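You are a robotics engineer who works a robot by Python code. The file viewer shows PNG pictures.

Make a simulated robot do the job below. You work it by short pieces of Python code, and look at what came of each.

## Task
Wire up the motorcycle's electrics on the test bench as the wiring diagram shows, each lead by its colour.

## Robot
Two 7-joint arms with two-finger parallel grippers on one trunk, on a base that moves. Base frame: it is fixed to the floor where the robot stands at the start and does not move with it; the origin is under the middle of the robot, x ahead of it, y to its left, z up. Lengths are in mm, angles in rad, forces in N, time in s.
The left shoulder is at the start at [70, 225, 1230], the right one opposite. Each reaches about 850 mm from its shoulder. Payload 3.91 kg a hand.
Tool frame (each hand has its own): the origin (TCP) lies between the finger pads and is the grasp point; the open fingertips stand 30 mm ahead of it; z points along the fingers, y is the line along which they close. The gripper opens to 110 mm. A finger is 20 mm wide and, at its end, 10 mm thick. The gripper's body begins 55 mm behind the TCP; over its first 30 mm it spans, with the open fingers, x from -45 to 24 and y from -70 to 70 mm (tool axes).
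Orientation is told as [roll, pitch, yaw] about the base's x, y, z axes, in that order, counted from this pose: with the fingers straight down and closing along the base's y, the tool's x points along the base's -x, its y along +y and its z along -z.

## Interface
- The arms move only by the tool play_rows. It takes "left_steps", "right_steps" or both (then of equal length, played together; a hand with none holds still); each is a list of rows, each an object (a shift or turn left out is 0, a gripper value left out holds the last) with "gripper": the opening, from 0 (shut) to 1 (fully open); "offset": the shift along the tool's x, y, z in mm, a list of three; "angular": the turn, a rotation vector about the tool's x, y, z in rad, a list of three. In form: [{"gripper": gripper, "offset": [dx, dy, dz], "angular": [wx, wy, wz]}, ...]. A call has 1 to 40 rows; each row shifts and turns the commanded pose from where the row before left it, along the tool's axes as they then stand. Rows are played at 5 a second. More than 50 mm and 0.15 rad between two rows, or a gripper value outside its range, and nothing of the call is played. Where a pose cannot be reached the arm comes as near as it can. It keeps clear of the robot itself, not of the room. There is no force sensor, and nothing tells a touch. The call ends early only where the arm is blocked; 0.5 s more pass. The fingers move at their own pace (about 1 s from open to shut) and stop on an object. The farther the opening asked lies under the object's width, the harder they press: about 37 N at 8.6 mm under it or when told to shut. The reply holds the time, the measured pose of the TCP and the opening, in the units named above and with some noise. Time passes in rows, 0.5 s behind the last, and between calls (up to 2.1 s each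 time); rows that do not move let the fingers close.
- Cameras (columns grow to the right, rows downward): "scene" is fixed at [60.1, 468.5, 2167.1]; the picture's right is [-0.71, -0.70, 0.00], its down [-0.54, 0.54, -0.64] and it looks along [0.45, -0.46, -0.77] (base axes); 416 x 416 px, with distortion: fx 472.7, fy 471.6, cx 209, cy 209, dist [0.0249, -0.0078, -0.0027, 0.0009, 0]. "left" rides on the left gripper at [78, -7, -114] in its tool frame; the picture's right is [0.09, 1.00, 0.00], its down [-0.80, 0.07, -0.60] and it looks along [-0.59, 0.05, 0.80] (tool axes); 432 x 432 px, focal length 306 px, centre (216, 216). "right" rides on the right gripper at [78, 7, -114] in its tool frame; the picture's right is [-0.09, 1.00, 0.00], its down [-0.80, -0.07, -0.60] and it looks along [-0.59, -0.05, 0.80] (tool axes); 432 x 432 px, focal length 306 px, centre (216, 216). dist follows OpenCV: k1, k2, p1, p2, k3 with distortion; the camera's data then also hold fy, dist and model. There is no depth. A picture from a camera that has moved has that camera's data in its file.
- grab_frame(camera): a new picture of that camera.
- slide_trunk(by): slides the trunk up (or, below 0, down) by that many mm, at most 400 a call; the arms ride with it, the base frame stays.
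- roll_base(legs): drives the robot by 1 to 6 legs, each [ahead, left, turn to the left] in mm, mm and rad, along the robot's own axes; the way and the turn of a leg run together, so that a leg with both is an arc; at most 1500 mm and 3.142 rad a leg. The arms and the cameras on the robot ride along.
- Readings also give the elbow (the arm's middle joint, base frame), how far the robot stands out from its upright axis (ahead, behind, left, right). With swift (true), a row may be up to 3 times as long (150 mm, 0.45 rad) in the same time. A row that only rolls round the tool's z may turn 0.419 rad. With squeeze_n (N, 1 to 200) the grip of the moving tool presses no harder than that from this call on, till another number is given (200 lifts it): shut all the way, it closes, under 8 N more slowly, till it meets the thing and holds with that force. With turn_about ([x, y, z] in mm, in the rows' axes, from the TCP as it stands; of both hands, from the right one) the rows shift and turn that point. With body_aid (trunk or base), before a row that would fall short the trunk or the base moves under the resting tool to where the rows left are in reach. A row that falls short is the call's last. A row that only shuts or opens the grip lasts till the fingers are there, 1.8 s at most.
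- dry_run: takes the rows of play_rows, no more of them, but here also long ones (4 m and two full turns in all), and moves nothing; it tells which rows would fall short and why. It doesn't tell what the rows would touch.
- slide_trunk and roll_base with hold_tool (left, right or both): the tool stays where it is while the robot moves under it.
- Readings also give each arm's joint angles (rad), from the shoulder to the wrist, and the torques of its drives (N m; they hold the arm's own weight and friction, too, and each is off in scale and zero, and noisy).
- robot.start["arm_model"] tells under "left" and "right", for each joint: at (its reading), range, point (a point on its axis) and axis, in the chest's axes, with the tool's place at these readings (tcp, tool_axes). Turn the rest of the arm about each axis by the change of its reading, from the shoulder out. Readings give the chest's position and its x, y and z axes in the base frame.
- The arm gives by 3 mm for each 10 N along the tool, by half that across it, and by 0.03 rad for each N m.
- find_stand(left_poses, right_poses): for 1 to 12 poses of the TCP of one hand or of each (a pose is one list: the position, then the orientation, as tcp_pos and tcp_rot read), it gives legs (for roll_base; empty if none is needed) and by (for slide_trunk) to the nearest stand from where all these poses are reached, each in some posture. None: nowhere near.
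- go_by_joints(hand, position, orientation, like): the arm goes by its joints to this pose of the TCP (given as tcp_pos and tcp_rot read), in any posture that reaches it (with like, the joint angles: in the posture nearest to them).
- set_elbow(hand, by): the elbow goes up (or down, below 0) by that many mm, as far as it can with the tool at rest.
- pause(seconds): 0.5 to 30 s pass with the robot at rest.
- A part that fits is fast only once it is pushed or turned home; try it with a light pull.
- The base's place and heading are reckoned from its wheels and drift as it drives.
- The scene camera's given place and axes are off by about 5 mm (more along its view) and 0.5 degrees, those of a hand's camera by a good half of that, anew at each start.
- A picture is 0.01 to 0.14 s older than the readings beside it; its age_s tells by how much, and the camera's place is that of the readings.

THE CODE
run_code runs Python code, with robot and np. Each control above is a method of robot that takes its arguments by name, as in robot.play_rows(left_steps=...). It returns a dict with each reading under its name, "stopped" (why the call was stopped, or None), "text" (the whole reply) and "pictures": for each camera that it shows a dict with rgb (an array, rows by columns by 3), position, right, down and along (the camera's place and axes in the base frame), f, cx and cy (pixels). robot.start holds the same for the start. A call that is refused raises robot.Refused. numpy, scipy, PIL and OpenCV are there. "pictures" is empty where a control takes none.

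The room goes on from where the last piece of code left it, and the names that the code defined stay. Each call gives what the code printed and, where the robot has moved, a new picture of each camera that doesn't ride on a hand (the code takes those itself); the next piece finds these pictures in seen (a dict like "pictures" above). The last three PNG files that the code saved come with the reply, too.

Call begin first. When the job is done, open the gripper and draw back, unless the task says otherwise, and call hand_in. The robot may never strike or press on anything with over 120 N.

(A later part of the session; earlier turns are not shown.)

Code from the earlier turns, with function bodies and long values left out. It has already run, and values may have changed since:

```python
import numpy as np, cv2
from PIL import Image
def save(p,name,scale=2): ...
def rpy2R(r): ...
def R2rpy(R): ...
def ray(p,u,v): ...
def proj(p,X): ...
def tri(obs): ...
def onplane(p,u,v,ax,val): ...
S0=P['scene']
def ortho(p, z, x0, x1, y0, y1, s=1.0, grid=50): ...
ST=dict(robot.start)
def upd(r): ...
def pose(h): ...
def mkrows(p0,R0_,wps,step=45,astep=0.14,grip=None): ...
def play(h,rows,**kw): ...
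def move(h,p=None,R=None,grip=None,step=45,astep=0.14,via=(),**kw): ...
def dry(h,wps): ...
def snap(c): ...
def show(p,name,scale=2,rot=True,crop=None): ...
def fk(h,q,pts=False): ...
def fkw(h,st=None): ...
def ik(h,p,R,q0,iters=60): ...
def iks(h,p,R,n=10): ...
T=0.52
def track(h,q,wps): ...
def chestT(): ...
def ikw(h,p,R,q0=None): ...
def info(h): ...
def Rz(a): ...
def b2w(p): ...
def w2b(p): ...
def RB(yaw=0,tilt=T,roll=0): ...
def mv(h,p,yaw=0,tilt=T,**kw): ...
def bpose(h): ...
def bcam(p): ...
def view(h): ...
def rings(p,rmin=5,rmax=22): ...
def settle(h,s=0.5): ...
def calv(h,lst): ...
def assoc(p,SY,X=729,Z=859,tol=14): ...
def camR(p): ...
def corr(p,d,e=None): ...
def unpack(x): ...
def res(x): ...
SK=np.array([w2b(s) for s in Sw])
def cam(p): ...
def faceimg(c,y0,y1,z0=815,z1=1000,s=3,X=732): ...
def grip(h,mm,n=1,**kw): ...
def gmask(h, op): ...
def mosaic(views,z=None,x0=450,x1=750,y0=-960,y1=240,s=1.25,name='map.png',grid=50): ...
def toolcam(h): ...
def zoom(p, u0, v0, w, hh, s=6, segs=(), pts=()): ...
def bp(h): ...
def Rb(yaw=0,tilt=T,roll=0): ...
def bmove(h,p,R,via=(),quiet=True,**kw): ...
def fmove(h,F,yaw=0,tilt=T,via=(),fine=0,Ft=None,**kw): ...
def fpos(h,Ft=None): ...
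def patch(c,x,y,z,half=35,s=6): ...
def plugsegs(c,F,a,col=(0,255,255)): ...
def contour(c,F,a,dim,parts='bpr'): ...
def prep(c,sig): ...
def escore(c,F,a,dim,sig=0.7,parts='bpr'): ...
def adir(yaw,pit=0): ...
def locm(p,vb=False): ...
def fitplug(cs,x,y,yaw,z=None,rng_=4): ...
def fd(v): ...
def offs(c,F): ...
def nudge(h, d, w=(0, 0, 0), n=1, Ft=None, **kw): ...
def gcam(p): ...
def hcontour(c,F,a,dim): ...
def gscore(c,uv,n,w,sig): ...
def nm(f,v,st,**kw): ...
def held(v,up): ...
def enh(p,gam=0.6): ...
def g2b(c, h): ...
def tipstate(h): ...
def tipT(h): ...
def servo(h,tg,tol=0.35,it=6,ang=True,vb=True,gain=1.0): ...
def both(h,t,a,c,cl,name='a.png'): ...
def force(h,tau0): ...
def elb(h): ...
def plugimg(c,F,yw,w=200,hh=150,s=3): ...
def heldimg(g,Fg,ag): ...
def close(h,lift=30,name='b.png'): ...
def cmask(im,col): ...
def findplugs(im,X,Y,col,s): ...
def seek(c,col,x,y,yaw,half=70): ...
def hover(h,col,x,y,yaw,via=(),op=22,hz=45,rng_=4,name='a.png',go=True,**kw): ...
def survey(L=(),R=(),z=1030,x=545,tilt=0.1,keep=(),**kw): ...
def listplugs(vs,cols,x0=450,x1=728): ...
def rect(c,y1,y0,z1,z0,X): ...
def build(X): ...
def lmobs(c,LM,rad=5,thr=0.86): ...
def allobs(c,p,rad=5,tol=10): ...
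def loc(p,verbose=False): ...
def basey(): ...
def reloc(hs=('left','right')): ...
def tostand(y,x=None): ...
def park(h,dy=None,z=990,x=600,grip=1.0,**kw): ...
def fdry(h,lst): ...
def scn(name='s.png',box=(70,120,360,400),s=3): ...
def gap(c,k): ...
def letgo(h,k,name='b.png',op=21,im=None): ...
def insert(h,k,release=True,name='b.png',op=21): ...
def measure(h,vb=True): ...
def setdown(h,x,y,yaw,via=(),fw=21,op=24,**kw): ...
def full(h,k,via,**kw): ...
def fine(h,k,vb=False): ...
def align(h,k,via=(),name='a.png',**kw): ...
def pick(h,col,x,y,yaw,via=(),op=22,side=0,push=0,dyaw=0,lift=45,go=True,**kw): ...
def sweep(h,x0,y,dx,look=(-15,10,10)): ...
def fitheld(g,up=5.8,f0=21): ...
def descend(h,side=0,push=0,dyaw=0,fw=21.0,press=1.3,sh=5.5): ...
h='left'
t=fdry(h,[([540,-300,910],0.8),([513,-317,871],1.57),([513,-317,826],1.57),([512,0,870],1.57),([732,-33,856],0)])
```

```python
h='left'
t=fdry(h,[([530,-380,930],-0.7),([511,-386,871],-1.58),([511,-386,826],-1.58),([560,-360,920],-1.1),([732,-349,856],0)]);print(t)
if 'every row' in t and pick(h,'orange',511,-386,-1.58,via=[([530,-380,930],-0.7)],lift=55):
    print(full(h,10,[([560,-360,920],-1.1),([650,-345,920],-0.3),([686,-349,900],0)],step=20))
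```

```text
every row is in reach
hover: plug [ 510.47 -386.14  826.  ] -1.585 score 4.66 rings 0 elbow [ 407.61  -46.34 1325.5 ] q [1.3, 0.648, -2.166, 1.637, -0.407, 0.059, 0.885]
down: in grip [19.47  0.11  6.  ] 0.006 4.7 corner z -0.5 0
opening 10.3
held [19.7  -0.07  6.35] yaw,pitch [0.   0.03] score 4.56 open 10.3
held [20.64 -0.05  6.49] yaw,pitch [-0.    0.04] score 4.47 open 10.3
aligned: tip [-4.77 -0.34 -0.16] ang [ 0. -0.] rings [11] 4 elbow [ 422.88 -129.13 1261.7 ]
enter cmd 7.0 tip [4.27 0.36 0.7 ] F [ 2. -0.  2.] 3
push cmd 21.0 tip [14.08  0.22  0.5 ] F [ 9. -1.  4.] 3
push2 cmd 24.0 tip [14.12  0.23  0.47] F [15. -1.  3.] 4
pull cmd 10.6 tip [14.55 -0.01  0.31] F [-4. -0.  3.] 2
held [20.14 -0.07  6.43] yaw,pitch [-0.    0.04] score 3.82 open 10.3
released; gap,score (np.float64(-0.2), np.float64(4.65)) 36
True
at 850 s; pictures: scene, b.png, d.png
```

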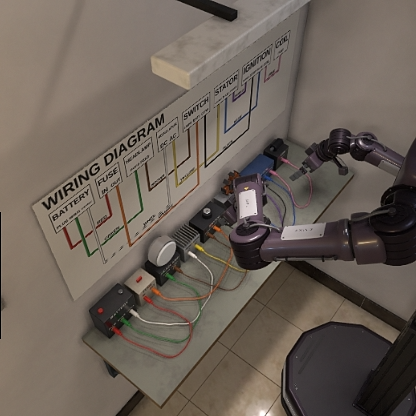

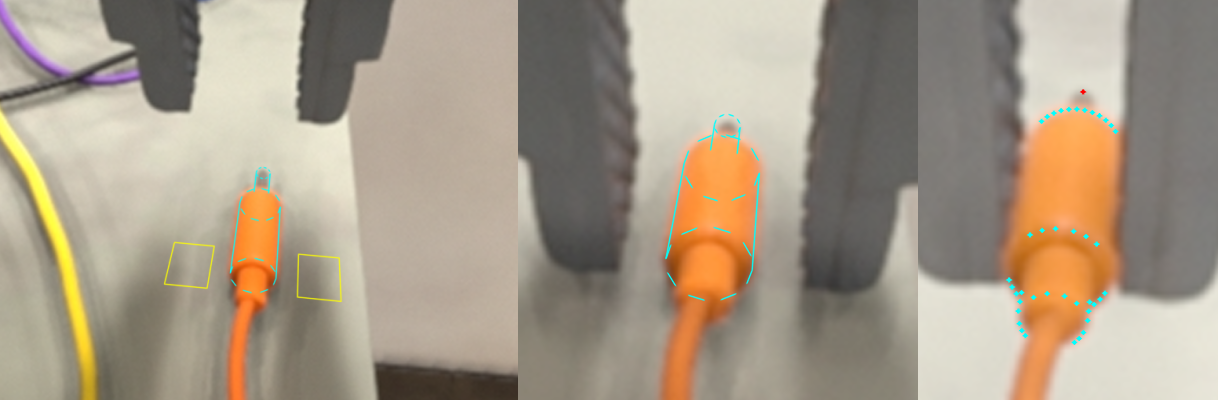

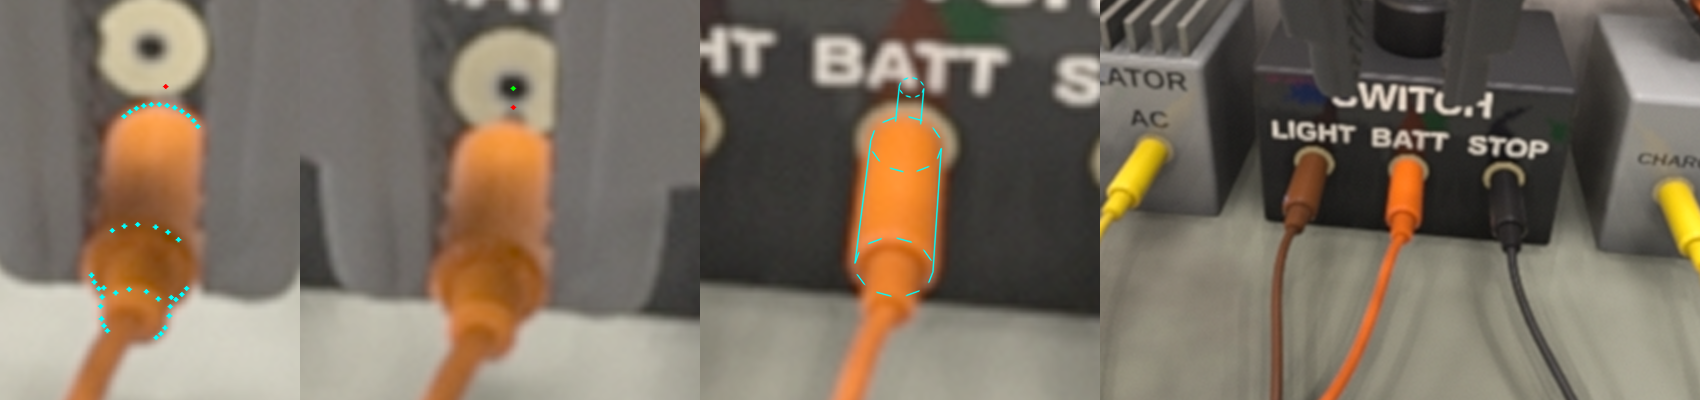

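```python
park('left',dy=240);tostand(-270,110);settle('left');reloc()
FV=[]
for h,ys in(('left',(100,-50,-200)),('right',(-720,-570,-420,-330))):
    if h=='right': park('left',dy=300)
    for y in ys:
        if bmove(h,np.array([655,y,950.]),Rb(0,0.12),grip=1.0):
            settle(h);FV.append(view(h))
        if h=='right' and elb(h)[1]<-800: print('elbow',elb(h))
NAMES='BAT+ BAT- BATchg FUSEin FUSEout HLearth HLfeed REGdc REGac SWlight SWbatt SWstop STchg STpulse STpower IGpower IGstop IGpulse IGcoil COILfeed'.split()
tiles=[]
for k in range(20):
    cs=[locm(p) for p in FV];cs=[c for c in cs if abs(c['position'][1]-SK[k,1])<95 and all(c['mask'][int(np.clip(v,0,431)),int(np.clip(u,0,431))]>0 for u,v in [proj(c,SK[k]+[dx,dy,0]) for dx in(0,-28) for dy in(-7,7)])]
    cs.sort(key=lambda c:abs(c['position'][1]-SK[k,1]))
    print(k+1,NAMES[k],[tuple(float(a) for a in gap(c,k))+(c['nobs'],) for c in cs])
    if cs:
        c=cs[0];im=zoom(enh(c,.8),*proj(c,SK[k]-[12,0,-3]),37,70,4,plugsegs(c,SK[k],[1,0,0])[4:20]);cv2.putText(im,str(k+1),(2,272),0,0.6,(255,255,255),2)
    else: im=np.zeros((280,148,3),np.uint8)
    tiles.append(im)
Image.fromarray(np.vstack([np.hstack(tiles[:10]),np.hstack(tiles[10:])])).save('a.png')
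```

```text
base [ 111.89 -269.09    0.  ] [520.0, 265.0, 546.0, 329.0]
reloc [31, 26] [-1.08  1.28] -3.6 base at [ 112.98 -270.37    0.  ]
reloc [28, 26] [ 0.03 -0.03] 0.0 base at [ 112.95 -270.34    0.  ]
1 BAT+ [(0.4, 4.63, 11)]
2 BAT- [(0.4, 3.85, 11)]
3 BATchg [(-2.6, 3.67, 11)]
4 FUSEin [(0.4, 4.72, 13)]
5 FUSEout [(0.4, 4.72, 13)]
6 HLearth [(0.6, 4.01, 13)]
7 HLfeed [(0.4, 3.38, 16)]
8 REGdc [(-0.4, 3.58, 16)]
9 REGac [(0.2, 5.19, 16)]
10 SWlight [(0.2, 3.55, 13)]
11 SWbatt [(-0.2, 4.76, 13)]
12 SWstop [(0.4, 2.71, 14), (0.6, 2.73, 13)]
13 STchg [(-0.2, 4.96, 14)]
14 STpulse [(0.0, 4.24, 14)]
15 STpower [(0.4, 3.74, 15)]
16 IGpower [(0.2, 3.58, 15)]
17 IGstop [(0.6, 2.88, 15)]
18 IGpulse [(0.6, 3.83, 16)]
19 IGcoil [(0.4, 3.56, 16)]
20 COILfeed [(-0.2, 3.36, 16)]
at 871 s; pictures: scene, a.png
```

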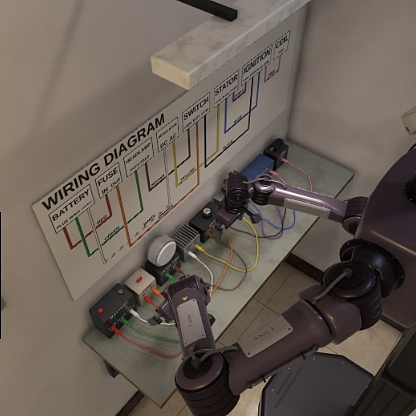

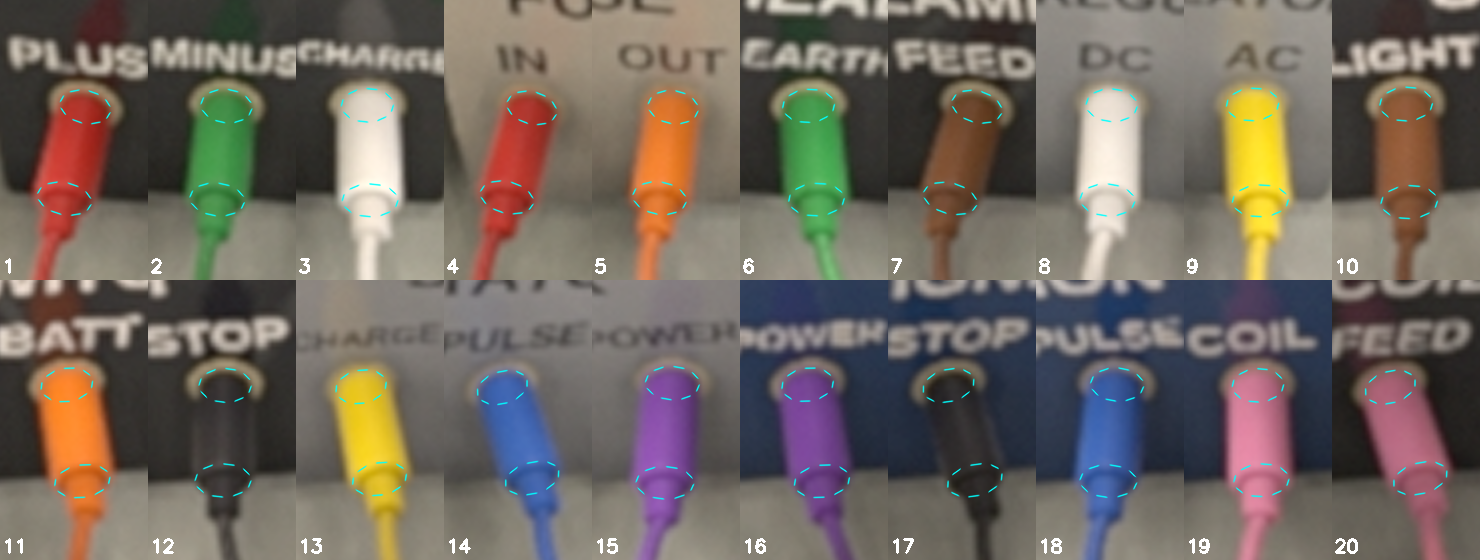

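```python
b=basey()
bmove('right',np.array([570,b[1]-220,1070.]),Rb(0,T),via=[(np.array([620,-340,1040.]),Rb(0,0.3))],grip=1.0)
bmove('left',np.array([570,b[1]+260,1070.]),Rb(0,T),grip=1.0)
print(ST['stands out'],elb('right'))
tostand(b[1],-70);upd(robot.pause(seconds=3))
info('left');info('right')
a=scn(None,(20,20,400,400),2);a0=cv2.resize(S0['rgb'][20:400,20:400],None,fx=2,fy=2,interpolation=cv2.INTER_CUBIC)
Image.fromarray(np.hstack([a0,a])).save('a.png')
```

```text
[489.0, 265.0, 570.0, 304.0] [ 146.77 -481.55 1102.8 ]
base [ -67.49 -273.07    0.  ] [488.0, 265.0, 570.0, 304.0]
left [397.8, 28.7, 1066.6] [0.002, -0.518, 0.103] q [1.347, 1.216, -1.695, 2.142, -0.932, -0.621, 2.286] elb [96.1, 240.9, 1374.9] open 109.8
right [444.5, -447.8, 1068.1] [0.005, -0.514, 0.091] q [-0.183, -0.061, 0.154, 2.203, -0.574, -1.485, 0.438] elb [22.7, -480.7, 1100.9] open 109.5
at 880 s; pictures: scene, a.png
```

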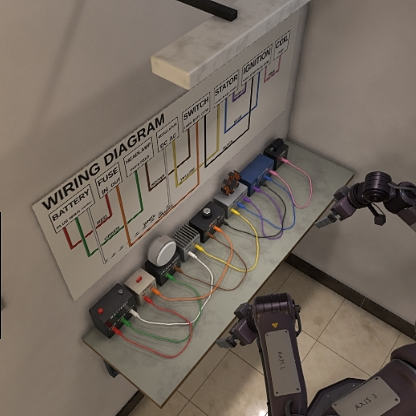

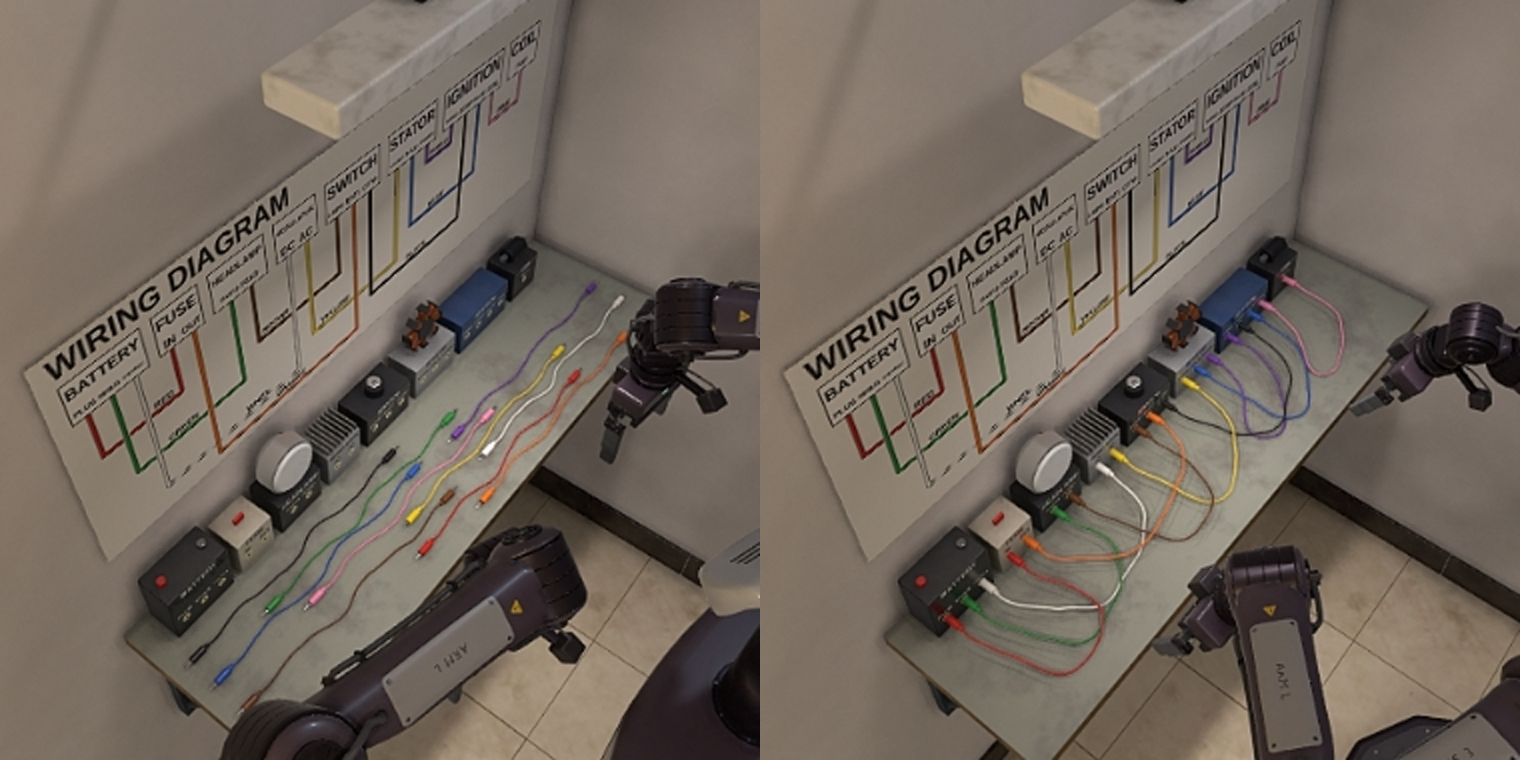

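Request:
hand_in()

```text
Handed in.
```

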